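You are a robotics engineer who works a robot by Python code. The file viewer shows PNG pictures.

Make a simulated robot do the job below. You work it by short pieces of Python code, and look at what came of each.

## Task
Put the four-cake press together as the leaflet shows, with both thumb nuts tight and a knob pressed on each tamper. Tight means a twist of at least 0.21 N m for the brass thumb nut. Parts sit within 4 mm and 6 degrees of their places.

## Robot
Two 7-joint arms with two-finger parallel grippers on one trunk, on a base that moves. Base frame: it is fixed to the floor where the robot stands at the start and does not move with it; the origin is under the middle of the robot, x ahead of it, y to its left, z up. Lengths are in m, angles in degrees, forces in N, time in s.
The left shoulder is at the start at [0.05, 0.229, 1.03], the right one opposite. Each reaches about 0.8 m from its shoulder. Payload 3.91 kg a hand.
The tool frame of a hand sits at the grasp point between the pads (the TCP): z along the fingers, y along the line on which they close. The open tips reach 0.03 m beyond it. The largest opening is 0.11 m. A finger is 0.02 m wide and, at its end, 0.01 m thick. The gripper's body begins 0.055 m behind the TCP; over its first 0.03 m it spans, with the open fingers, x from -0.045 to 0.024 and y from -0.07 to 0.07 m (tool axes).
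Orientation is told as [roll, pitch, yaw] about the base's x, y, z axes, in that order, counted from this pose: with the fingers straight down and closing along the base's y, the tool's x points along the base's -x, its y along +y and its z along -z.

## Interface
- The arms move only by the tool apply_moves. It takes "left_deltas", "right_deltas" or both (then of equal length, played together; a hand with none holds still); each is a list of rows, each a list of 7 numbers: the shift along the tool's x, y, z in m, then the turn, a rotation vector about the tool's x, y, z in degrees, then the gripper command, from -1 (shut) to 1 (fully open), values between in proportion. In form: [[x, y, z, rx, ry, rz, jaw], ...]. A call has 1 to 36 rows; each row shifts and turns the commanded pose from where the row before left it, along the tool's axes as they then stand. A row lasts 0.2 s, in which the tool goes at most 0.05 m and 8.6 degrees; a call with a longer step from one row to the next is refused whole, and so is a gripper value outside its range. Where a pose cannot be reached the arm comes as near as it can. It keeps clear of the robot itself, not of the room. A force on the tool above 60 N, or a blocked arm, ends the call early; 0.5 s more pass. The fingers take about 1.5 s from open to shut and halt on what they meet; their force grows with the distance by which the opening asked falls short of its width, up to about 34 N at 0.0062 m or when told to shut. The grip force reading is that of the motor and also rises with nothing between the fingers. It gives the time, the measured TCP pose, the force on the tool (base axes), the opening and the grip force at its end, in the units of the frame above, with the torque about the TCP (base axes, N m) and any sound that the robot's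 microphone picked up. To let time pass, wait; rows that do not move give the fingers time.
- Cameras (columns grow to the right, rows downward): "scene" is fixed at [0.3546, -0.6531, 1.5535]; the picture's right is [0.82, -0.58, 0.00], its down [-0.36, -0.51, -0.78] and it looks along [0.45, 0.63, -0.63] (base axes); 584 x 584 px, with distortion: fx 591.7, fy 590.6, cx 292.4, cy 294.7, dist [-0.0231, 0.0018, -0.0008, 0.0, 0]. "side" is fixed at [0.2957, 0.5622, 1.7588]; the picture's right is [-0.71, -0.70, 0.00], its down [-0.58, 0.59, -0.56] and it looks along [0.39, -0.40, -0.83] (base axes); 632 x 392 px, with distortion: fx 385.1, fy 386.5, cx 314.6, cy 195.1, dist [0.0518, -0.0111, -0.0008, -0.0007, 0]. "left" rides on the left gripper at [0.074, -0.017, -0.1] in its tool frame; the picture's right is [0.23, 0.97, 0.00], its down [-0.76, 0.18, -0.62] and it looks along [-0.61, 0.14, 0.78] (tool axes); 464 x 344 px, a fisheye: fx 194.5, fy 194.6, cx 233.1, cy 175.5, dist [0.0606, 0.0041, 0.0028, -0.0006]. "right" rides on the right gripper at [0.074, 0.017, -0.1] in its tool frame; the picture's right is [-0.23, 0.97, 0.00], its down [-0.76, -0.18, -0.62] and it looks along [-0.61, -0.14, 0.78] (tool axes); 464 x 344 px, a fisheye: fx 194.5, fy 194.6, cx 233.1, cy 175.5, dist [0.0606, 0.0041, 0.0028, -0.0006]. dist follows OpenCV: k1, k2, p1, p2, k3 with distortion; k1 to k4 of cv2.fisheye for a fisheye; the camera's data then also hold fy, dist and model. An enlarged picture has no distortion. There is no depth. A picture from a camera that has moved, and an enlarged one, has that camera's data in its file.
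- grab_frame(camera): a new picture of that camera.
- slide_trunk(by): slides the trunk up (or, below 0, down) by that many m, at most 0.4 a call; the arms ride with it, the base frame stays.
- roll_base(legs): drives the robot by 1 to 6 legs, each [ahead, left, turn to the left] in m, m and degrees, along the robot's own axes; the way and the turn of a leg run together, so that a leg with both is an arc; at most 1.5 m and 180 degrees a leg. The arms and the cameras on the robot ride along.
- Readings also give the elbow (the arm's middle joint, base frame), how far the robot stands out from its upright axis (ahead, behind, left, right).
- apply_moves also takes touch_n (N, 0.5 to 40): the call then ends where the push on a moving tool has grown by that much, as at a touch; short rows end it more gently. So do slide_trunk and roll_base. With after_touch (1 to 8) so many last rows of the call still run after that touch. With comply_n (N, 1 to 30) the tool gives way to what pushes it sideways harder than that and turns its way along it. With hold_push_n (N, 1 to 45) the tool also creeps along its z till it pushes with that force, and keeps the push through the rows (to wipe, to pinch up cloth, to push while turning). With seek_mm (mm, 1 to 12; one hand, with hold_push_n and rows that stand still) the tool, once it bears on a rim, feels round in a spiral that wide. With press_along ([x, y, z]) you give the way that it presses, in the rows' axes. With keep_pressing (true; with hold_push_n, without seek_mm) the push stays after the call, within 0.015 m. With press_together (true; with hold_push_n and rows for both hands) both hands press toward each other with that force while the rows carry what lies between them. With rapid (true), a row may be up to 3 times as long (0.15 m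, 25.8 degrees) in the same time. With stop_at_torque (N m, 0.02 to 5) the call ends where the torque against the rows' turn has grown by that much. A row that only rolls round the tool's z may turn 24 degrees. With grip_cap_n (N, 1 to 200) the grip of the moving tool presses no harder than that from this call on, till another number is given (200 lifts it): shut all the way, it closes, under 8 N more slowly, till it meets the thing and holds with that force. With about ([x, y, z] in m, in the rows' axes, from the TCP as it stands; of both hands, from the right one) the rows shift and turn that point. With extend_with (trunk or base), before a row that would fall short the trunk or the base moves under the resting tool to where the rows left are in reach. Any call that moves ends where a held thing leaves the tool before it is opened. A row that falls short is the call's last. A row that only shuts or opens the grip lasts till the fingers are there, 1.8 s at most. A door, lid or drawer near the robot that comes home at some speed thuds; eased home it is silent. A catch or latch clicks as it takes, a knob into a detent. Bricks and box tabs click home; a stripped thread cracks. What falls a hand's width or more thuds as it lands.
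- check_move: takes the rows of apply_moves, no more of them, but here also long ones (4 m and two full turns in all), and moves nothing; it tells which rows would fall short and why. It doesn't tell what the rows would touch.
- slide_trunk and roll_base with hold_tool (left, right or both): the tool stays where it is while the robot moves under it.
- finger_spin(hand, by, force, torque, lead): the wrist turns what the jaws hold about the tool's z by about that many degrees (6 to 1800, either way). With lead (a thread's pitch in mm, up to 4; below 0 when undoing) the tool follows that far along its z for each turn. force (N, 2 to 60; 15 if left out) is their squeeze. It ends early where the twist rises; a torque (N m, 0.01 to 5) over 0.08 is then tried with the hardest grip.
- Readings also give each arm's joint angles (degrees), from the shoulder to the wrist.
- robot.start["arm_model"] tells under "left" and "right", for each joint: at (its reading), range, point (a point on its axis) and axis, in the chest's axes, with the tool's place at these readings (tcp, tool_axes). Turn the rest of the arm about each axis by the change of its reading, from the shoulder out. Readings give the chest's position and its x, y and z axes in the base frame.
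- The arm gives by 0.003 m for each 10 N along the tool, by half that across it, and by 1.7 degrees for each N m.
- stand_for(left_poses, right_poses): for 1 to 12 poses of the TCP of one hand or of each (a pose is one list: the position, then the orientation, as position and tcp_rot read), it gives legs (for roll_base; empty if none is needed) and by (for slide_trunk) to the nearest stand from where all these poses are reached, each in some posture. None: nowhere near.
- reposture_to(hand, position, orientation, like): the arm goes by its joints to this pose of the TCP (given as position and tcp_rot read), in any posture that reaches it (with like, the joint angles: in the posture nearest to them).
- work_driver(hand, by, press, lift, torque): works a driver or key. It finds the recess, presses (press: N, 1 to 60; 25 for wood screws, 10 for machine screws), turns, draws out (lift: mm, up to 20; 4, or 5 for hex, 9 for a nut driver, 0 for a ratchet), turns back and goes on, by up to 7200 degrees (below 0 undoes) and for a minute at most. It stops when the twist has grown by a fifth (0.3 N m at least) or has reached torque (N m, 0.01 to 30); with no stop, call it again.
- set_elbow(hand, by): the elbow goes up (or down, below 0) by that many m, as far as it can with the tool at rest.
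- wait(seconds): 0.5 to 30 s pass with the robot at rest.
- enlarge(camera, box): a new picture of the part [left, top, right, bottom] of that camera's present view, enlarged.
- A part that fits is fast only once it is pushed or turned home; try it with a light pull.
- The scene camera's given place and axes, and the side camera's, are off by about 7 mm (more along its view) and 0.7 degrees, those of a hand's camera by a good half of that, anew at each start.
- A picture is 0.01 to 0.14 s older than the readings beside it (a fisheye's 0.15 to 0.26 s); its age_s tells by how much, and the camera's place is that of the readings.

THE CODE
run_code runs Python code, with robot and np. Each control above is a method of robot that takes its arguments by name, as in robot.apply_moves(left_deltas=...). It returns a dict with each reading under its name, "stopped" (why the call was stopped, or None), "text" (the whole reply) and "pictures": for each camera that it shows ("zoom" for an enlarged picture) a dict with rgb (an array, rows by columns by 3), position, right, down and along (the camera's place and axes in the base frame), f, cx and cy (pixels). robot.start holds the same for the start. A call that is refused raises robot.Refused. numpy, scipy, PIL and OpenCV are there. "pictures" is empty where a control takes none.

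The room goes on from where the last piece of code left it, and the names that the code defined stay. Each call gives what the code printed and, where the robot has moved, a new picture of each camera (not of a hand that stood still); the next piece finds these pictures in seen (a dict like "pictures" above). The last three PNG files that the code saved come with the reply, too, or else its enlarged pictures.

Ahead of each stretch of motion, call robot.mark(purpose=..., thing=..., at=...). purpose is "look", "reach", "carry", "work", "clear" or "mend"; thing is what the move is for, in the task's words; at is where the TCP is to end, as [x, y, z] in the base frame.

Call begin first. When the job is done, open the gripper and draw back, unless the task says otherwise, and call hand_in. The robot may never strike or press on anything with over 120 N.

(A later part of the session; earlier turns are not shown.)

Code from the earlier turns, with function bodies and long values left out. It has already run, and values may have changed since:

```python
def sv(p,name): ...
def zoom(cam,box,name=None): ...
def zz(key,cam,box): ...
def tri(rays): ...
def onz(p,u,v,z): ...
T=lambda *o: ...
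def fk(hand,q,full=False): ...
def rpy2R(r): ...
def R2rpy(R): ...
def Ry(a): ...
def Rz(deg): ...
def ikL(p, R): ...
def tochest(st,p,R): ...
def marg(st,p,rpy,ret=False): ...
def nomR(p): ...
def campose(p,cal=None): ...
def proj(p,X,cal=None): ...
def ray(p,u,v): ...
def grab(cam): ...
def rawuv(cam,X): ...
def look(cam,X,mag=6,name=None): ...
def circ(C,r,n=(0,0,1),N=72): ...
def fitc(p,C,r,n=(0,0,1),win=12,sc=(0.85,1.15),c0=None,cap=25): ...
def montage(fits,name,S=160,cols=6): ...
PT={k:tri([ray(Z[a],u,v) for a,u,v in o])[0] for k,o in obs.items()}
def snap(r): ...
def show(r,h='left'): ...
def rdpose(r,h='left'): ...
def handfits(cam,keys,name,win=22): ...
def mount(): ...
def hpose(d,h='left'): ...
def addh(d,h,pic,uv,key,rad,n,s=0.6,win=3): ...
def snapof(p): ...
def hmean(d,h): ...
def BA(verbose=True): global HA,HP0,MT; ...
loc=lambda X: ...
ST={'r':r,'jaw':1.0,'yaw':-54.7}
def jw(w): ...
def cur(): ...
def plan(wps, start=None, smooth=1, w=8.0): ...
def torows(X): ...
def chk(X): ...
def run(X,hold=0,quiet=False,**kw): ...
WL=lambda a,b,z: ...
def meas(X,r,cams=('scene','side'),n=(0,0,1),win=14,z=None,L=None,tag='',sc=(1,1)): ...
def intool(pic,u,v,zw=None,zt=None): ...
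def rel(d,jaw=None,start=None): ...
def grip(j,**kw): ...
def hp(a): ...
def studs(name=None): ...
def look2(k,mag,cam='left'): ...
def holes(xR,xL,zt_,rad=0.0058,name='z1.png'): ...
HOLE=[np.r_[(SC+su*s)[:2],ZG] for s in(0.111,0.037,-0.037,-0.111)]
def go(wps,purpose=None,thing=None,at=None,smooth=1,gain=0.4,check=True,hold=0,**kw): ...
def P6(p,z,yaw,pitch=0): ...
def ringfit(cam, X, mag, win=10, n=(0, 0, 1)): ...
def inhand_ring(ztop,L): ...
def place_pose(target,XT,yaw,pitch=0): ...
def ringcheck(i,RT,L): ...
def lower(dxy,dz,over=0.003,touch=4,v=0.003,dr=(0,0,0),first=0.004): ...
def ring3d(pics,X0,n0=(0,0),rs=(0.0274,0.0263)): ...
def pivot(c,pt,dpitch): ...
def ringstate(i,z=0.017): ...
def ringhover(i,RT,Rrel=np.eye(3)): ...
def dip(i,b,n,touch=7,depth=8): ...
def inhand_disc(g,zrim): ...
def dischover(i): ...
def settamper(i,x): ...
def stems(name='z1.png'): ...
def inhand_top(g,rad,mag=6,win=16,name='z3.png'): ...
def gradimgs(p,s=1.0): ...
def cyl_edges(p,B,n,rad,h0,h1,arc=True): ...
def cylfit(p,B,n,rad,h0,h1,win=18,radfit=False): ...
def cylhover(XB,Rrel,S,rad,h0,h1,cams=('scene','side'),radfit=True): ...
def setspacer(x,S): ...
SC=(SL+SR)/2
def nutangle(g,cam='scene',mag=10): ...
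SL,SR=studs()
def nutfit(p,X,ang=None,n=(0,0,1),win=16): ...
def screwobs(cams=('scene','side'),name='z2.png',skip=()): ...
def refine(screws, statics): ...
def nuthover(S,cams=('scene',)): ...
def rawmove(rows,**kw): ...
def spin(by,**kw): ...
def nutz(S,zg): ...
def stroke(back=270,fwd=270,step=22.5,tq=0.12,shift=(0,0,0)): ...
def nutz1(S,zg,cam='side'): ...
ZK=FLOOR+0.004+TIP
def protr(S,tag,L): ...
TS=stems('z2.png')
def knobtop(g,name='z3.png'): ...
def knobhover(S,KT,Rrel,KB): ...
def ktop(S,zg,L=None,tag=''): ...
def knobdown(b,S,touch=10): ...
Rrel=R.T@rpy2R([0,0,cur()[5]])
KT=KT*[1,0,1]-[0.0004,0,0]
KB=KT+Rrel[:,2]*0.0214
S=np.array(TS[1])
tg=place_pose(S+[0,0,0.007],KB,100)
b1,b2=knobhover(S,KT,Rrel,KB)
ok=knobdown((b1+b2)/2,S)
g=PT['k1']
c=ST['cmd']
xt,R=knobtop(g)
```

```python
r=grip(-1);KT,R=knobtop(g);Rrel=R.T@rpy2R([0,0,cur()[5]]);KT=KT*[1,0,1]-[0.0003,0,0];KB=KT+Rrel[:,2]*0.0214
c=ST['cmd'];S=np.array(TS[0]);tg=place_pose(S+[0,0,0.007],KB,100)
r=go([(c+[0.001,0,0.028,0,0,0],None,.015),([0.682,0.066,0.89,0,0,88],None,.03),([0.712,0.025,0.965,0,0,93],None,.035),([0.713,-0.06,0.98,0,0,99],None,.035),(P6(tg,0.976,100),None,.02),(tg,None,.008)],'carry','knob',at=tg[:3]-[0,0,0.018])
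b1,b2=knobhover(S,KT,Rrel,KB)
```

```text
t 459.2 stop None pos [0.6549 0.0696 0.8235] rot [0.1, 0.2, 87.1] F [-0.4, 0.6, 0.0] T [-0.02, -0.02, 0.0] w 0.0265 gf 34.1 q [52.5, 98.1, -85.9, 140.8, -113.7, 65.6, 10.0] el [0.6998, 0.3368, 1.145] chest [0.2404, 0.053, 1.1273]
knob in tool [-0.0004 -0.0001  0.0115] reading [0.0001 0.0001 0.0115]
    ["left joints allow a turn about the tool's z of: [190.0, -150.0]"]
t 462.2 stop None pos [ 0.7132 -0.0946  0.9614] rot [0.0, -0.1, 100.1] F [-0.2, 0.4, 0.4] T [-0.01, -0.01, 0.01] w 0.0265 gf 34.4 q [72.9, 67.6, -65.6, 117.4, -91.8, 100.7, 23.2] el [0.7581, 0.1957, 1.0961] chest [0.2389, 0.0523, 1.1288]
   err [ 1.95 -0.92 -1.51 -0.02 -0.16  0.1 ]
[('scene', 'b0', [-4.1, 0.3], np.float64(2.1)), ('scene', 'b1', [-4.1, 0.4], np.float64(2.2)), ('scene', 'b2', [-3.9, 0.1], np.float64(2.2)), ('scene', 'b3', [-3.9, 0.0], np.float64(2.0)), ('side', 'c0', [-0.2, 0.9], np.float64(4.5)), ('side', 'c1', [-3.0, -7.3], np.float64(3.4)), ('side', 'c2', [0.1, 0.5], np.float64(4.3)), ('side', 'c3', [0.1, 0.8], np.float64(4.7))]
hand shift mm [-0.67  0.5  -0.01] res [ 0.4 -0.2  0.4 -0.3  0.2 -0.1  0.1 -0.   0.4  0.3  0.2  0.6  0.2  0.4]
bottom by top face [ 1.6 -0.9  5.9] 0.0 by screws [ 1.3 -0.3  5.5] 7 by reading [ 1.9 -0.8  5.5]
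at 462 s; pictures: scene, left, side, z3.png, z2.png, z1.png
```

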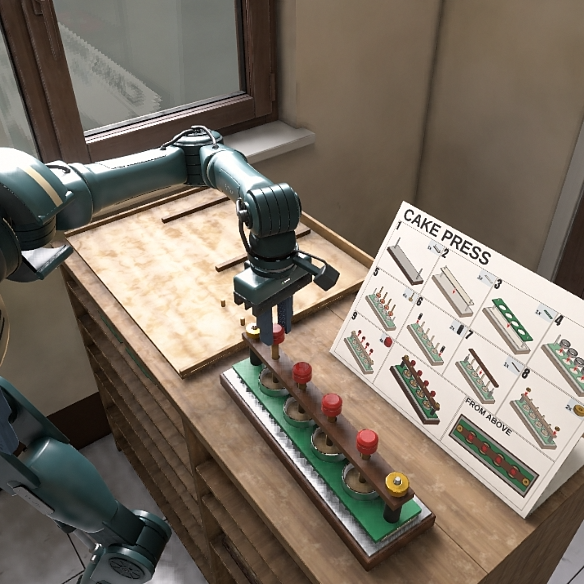

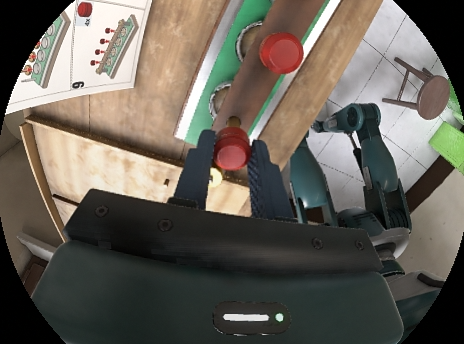

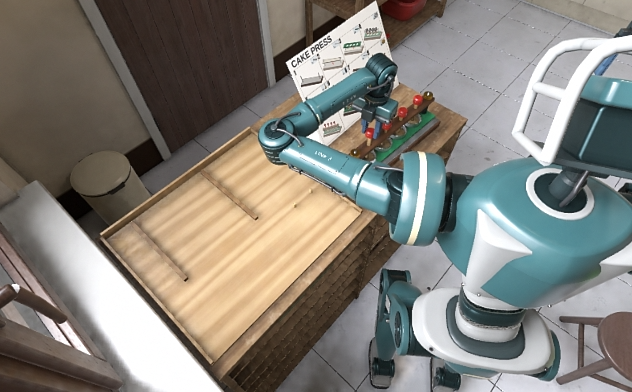

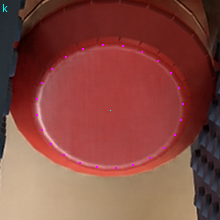

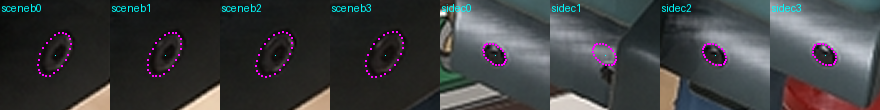

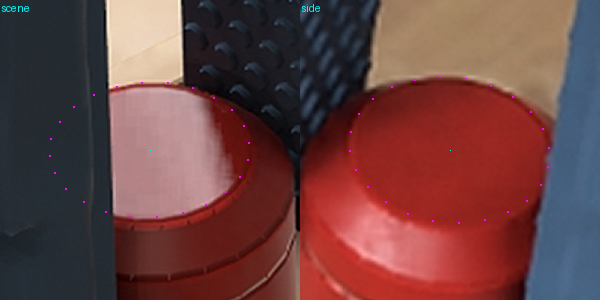

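```python
ok=knobdown((b1+b2)/2,S);print(ok);assert ok
robot.mark(purpose='clear',thing='knob',at=[0.77,0.17,0.99]);r=grip(jw(0.045))
c=ST['cmd']
r=go([(P6(c,0.985,c[5]),None,.025),([0.75,0.02,1.0,0,0,105],jw(0.09),.04),([0.78,0.19,0.99,0,0,120],1.0,.04)],'clear','knob')
L=[];KS=[ktop(np.r_[HOLE[i][:2],0.9227],0.932,L,f'k{i} ') for i in range(4)];montage(L,'z3.png',cols=8,S=120)
L=[];protr(SL,'L',L);protr(SR,'R',L)
look('scene',SC-[0,0,0.04],2.3,'z1.png');look('side',SC-[0,0,0.04],4,'z2.png');
```

```text
["left joints allow a turn about the tool's z of: [190.0, -150.0]", 'heard: snap', "stopped in row 12 (left hand): the force on the tool changed by as much as was asked; the commanded pose now lies on the row's line, as far along as the tool got"]
t 465.1 stop stopped in row 12 (left hand): the force on the tool changed by as much as was asked; the commanded pose now lies on the row's line, as far along as the tool got pos [ 0.7097 -0.0934  0.9431] rot [-0.1, 0.2, 100.1] F [0.8, 0.2, 1.4] T [-0.01, 0.01, -0.04] w 0.0265 gf 33.9 q [70.5, 68.1, -66.4, 118.3, -94.0, 98.0, 23.4] el [0.7593, 0.201, 1.0937] chest [0.2388, 0.0523, 1.1286]
   err [-1.21 -0.04  0.02 -0.17  0.23  0.06]
depth on stem mm 11.9
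 knob top [ 0.7105 -0.0929  0.932 ] [-0.8 -0.3  9.4] 0.1
True
t 465.8 stop None pos [ 0.7097 -0.0944  0.942 ] rot [-0.1, 0.2, 100.1] F [0.5, -0.3, -0.8] T [0.03, -0.01, -0.03] w 0.0452 gf 0.0 q [70.4, 68.1, -66.5, 118.4, -94.1, 97.9, 23.4] el [0.7593, 0.201, 1.0937] chest [0.2389, 0.0523, 1.1287]
    ["left joints allow a turn about the tool's z of: [160.0, -180.0]"]
t 468.4 stop None pos [0.7809 0.1902 0.9905] rot [-0.1, 0.0, 119.8] F [-0.2, 0.2, 0.0] T [0.01, 0.0, 0.0] w 0.1083 gf 0.1 q [74.6, 124.3, -72.2, 122.1, -80.2, 89.5, -6.3] el [0.588, 0.4221, 1.1777] chest [0.2396, 0.0531, 1.1306]
   err [ 0.53  0.01  0.72 -0.1   0.03 -0.21]
k0  knob top [ 0.7114 -0.0927  0.9317] [ 0.1 -0.1  9. ] 0.2
k1  knob top [ 0.7087 -0.1677  0.9317] [-0.2 -1.1  9. ] 0.2
k2  knob top [ 0.7056 -0.2402  0.9316] [-0.9  0.4  8.9] 0.1
k3  knob top [ 0.7039 -0.3149  0.9317] [-0.2 -0.4  9. ] 0.2
L stud [-0.23 -0.44  0.41] nut [-0.42 -0.31 -6.68] z nut 0.90506
R stud [-0.15 -0.09  0.11] nut [-0.33  0.24 -6.69] z nut 0.90524
at 468 s; pictures: scene, left, side, z3.png, z1.png, z2.png
```

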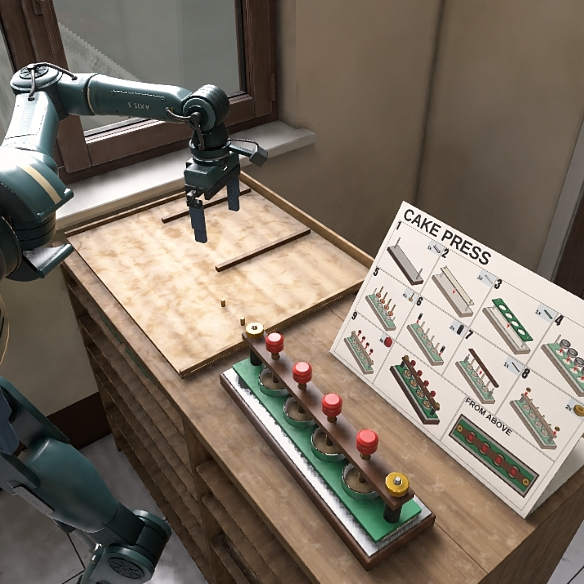

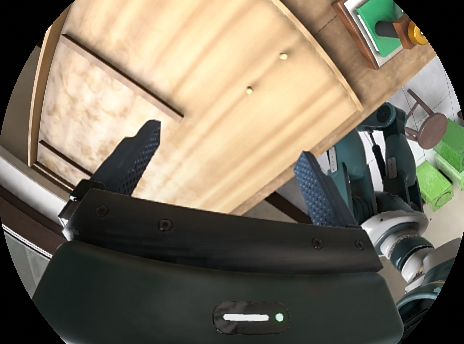

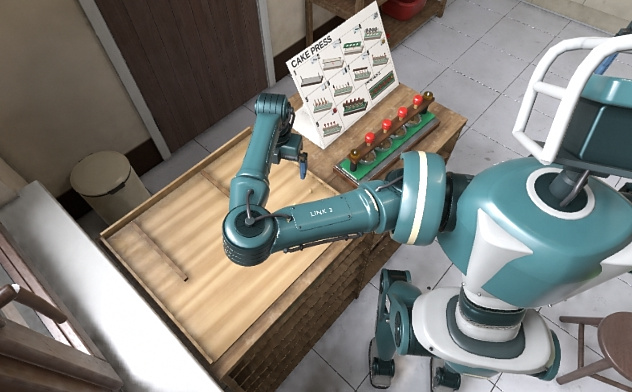

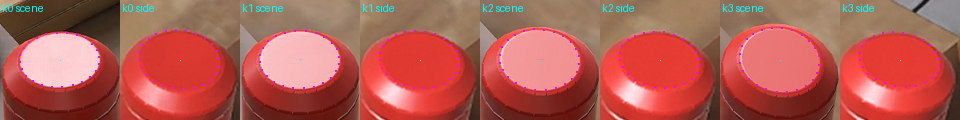

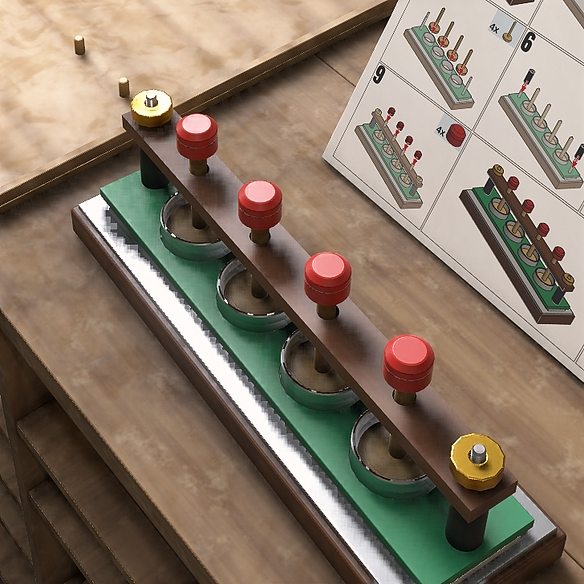

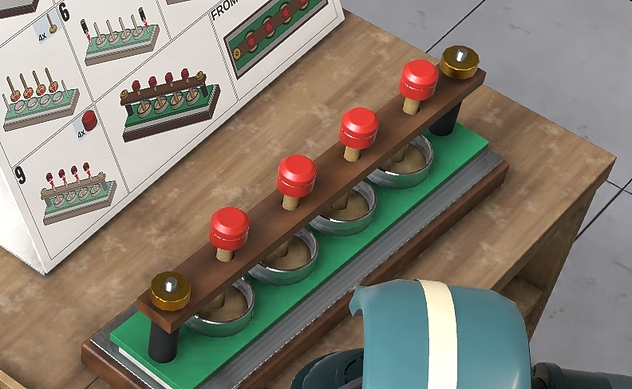

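Request:
hand_in()

```text
Handed in.
```

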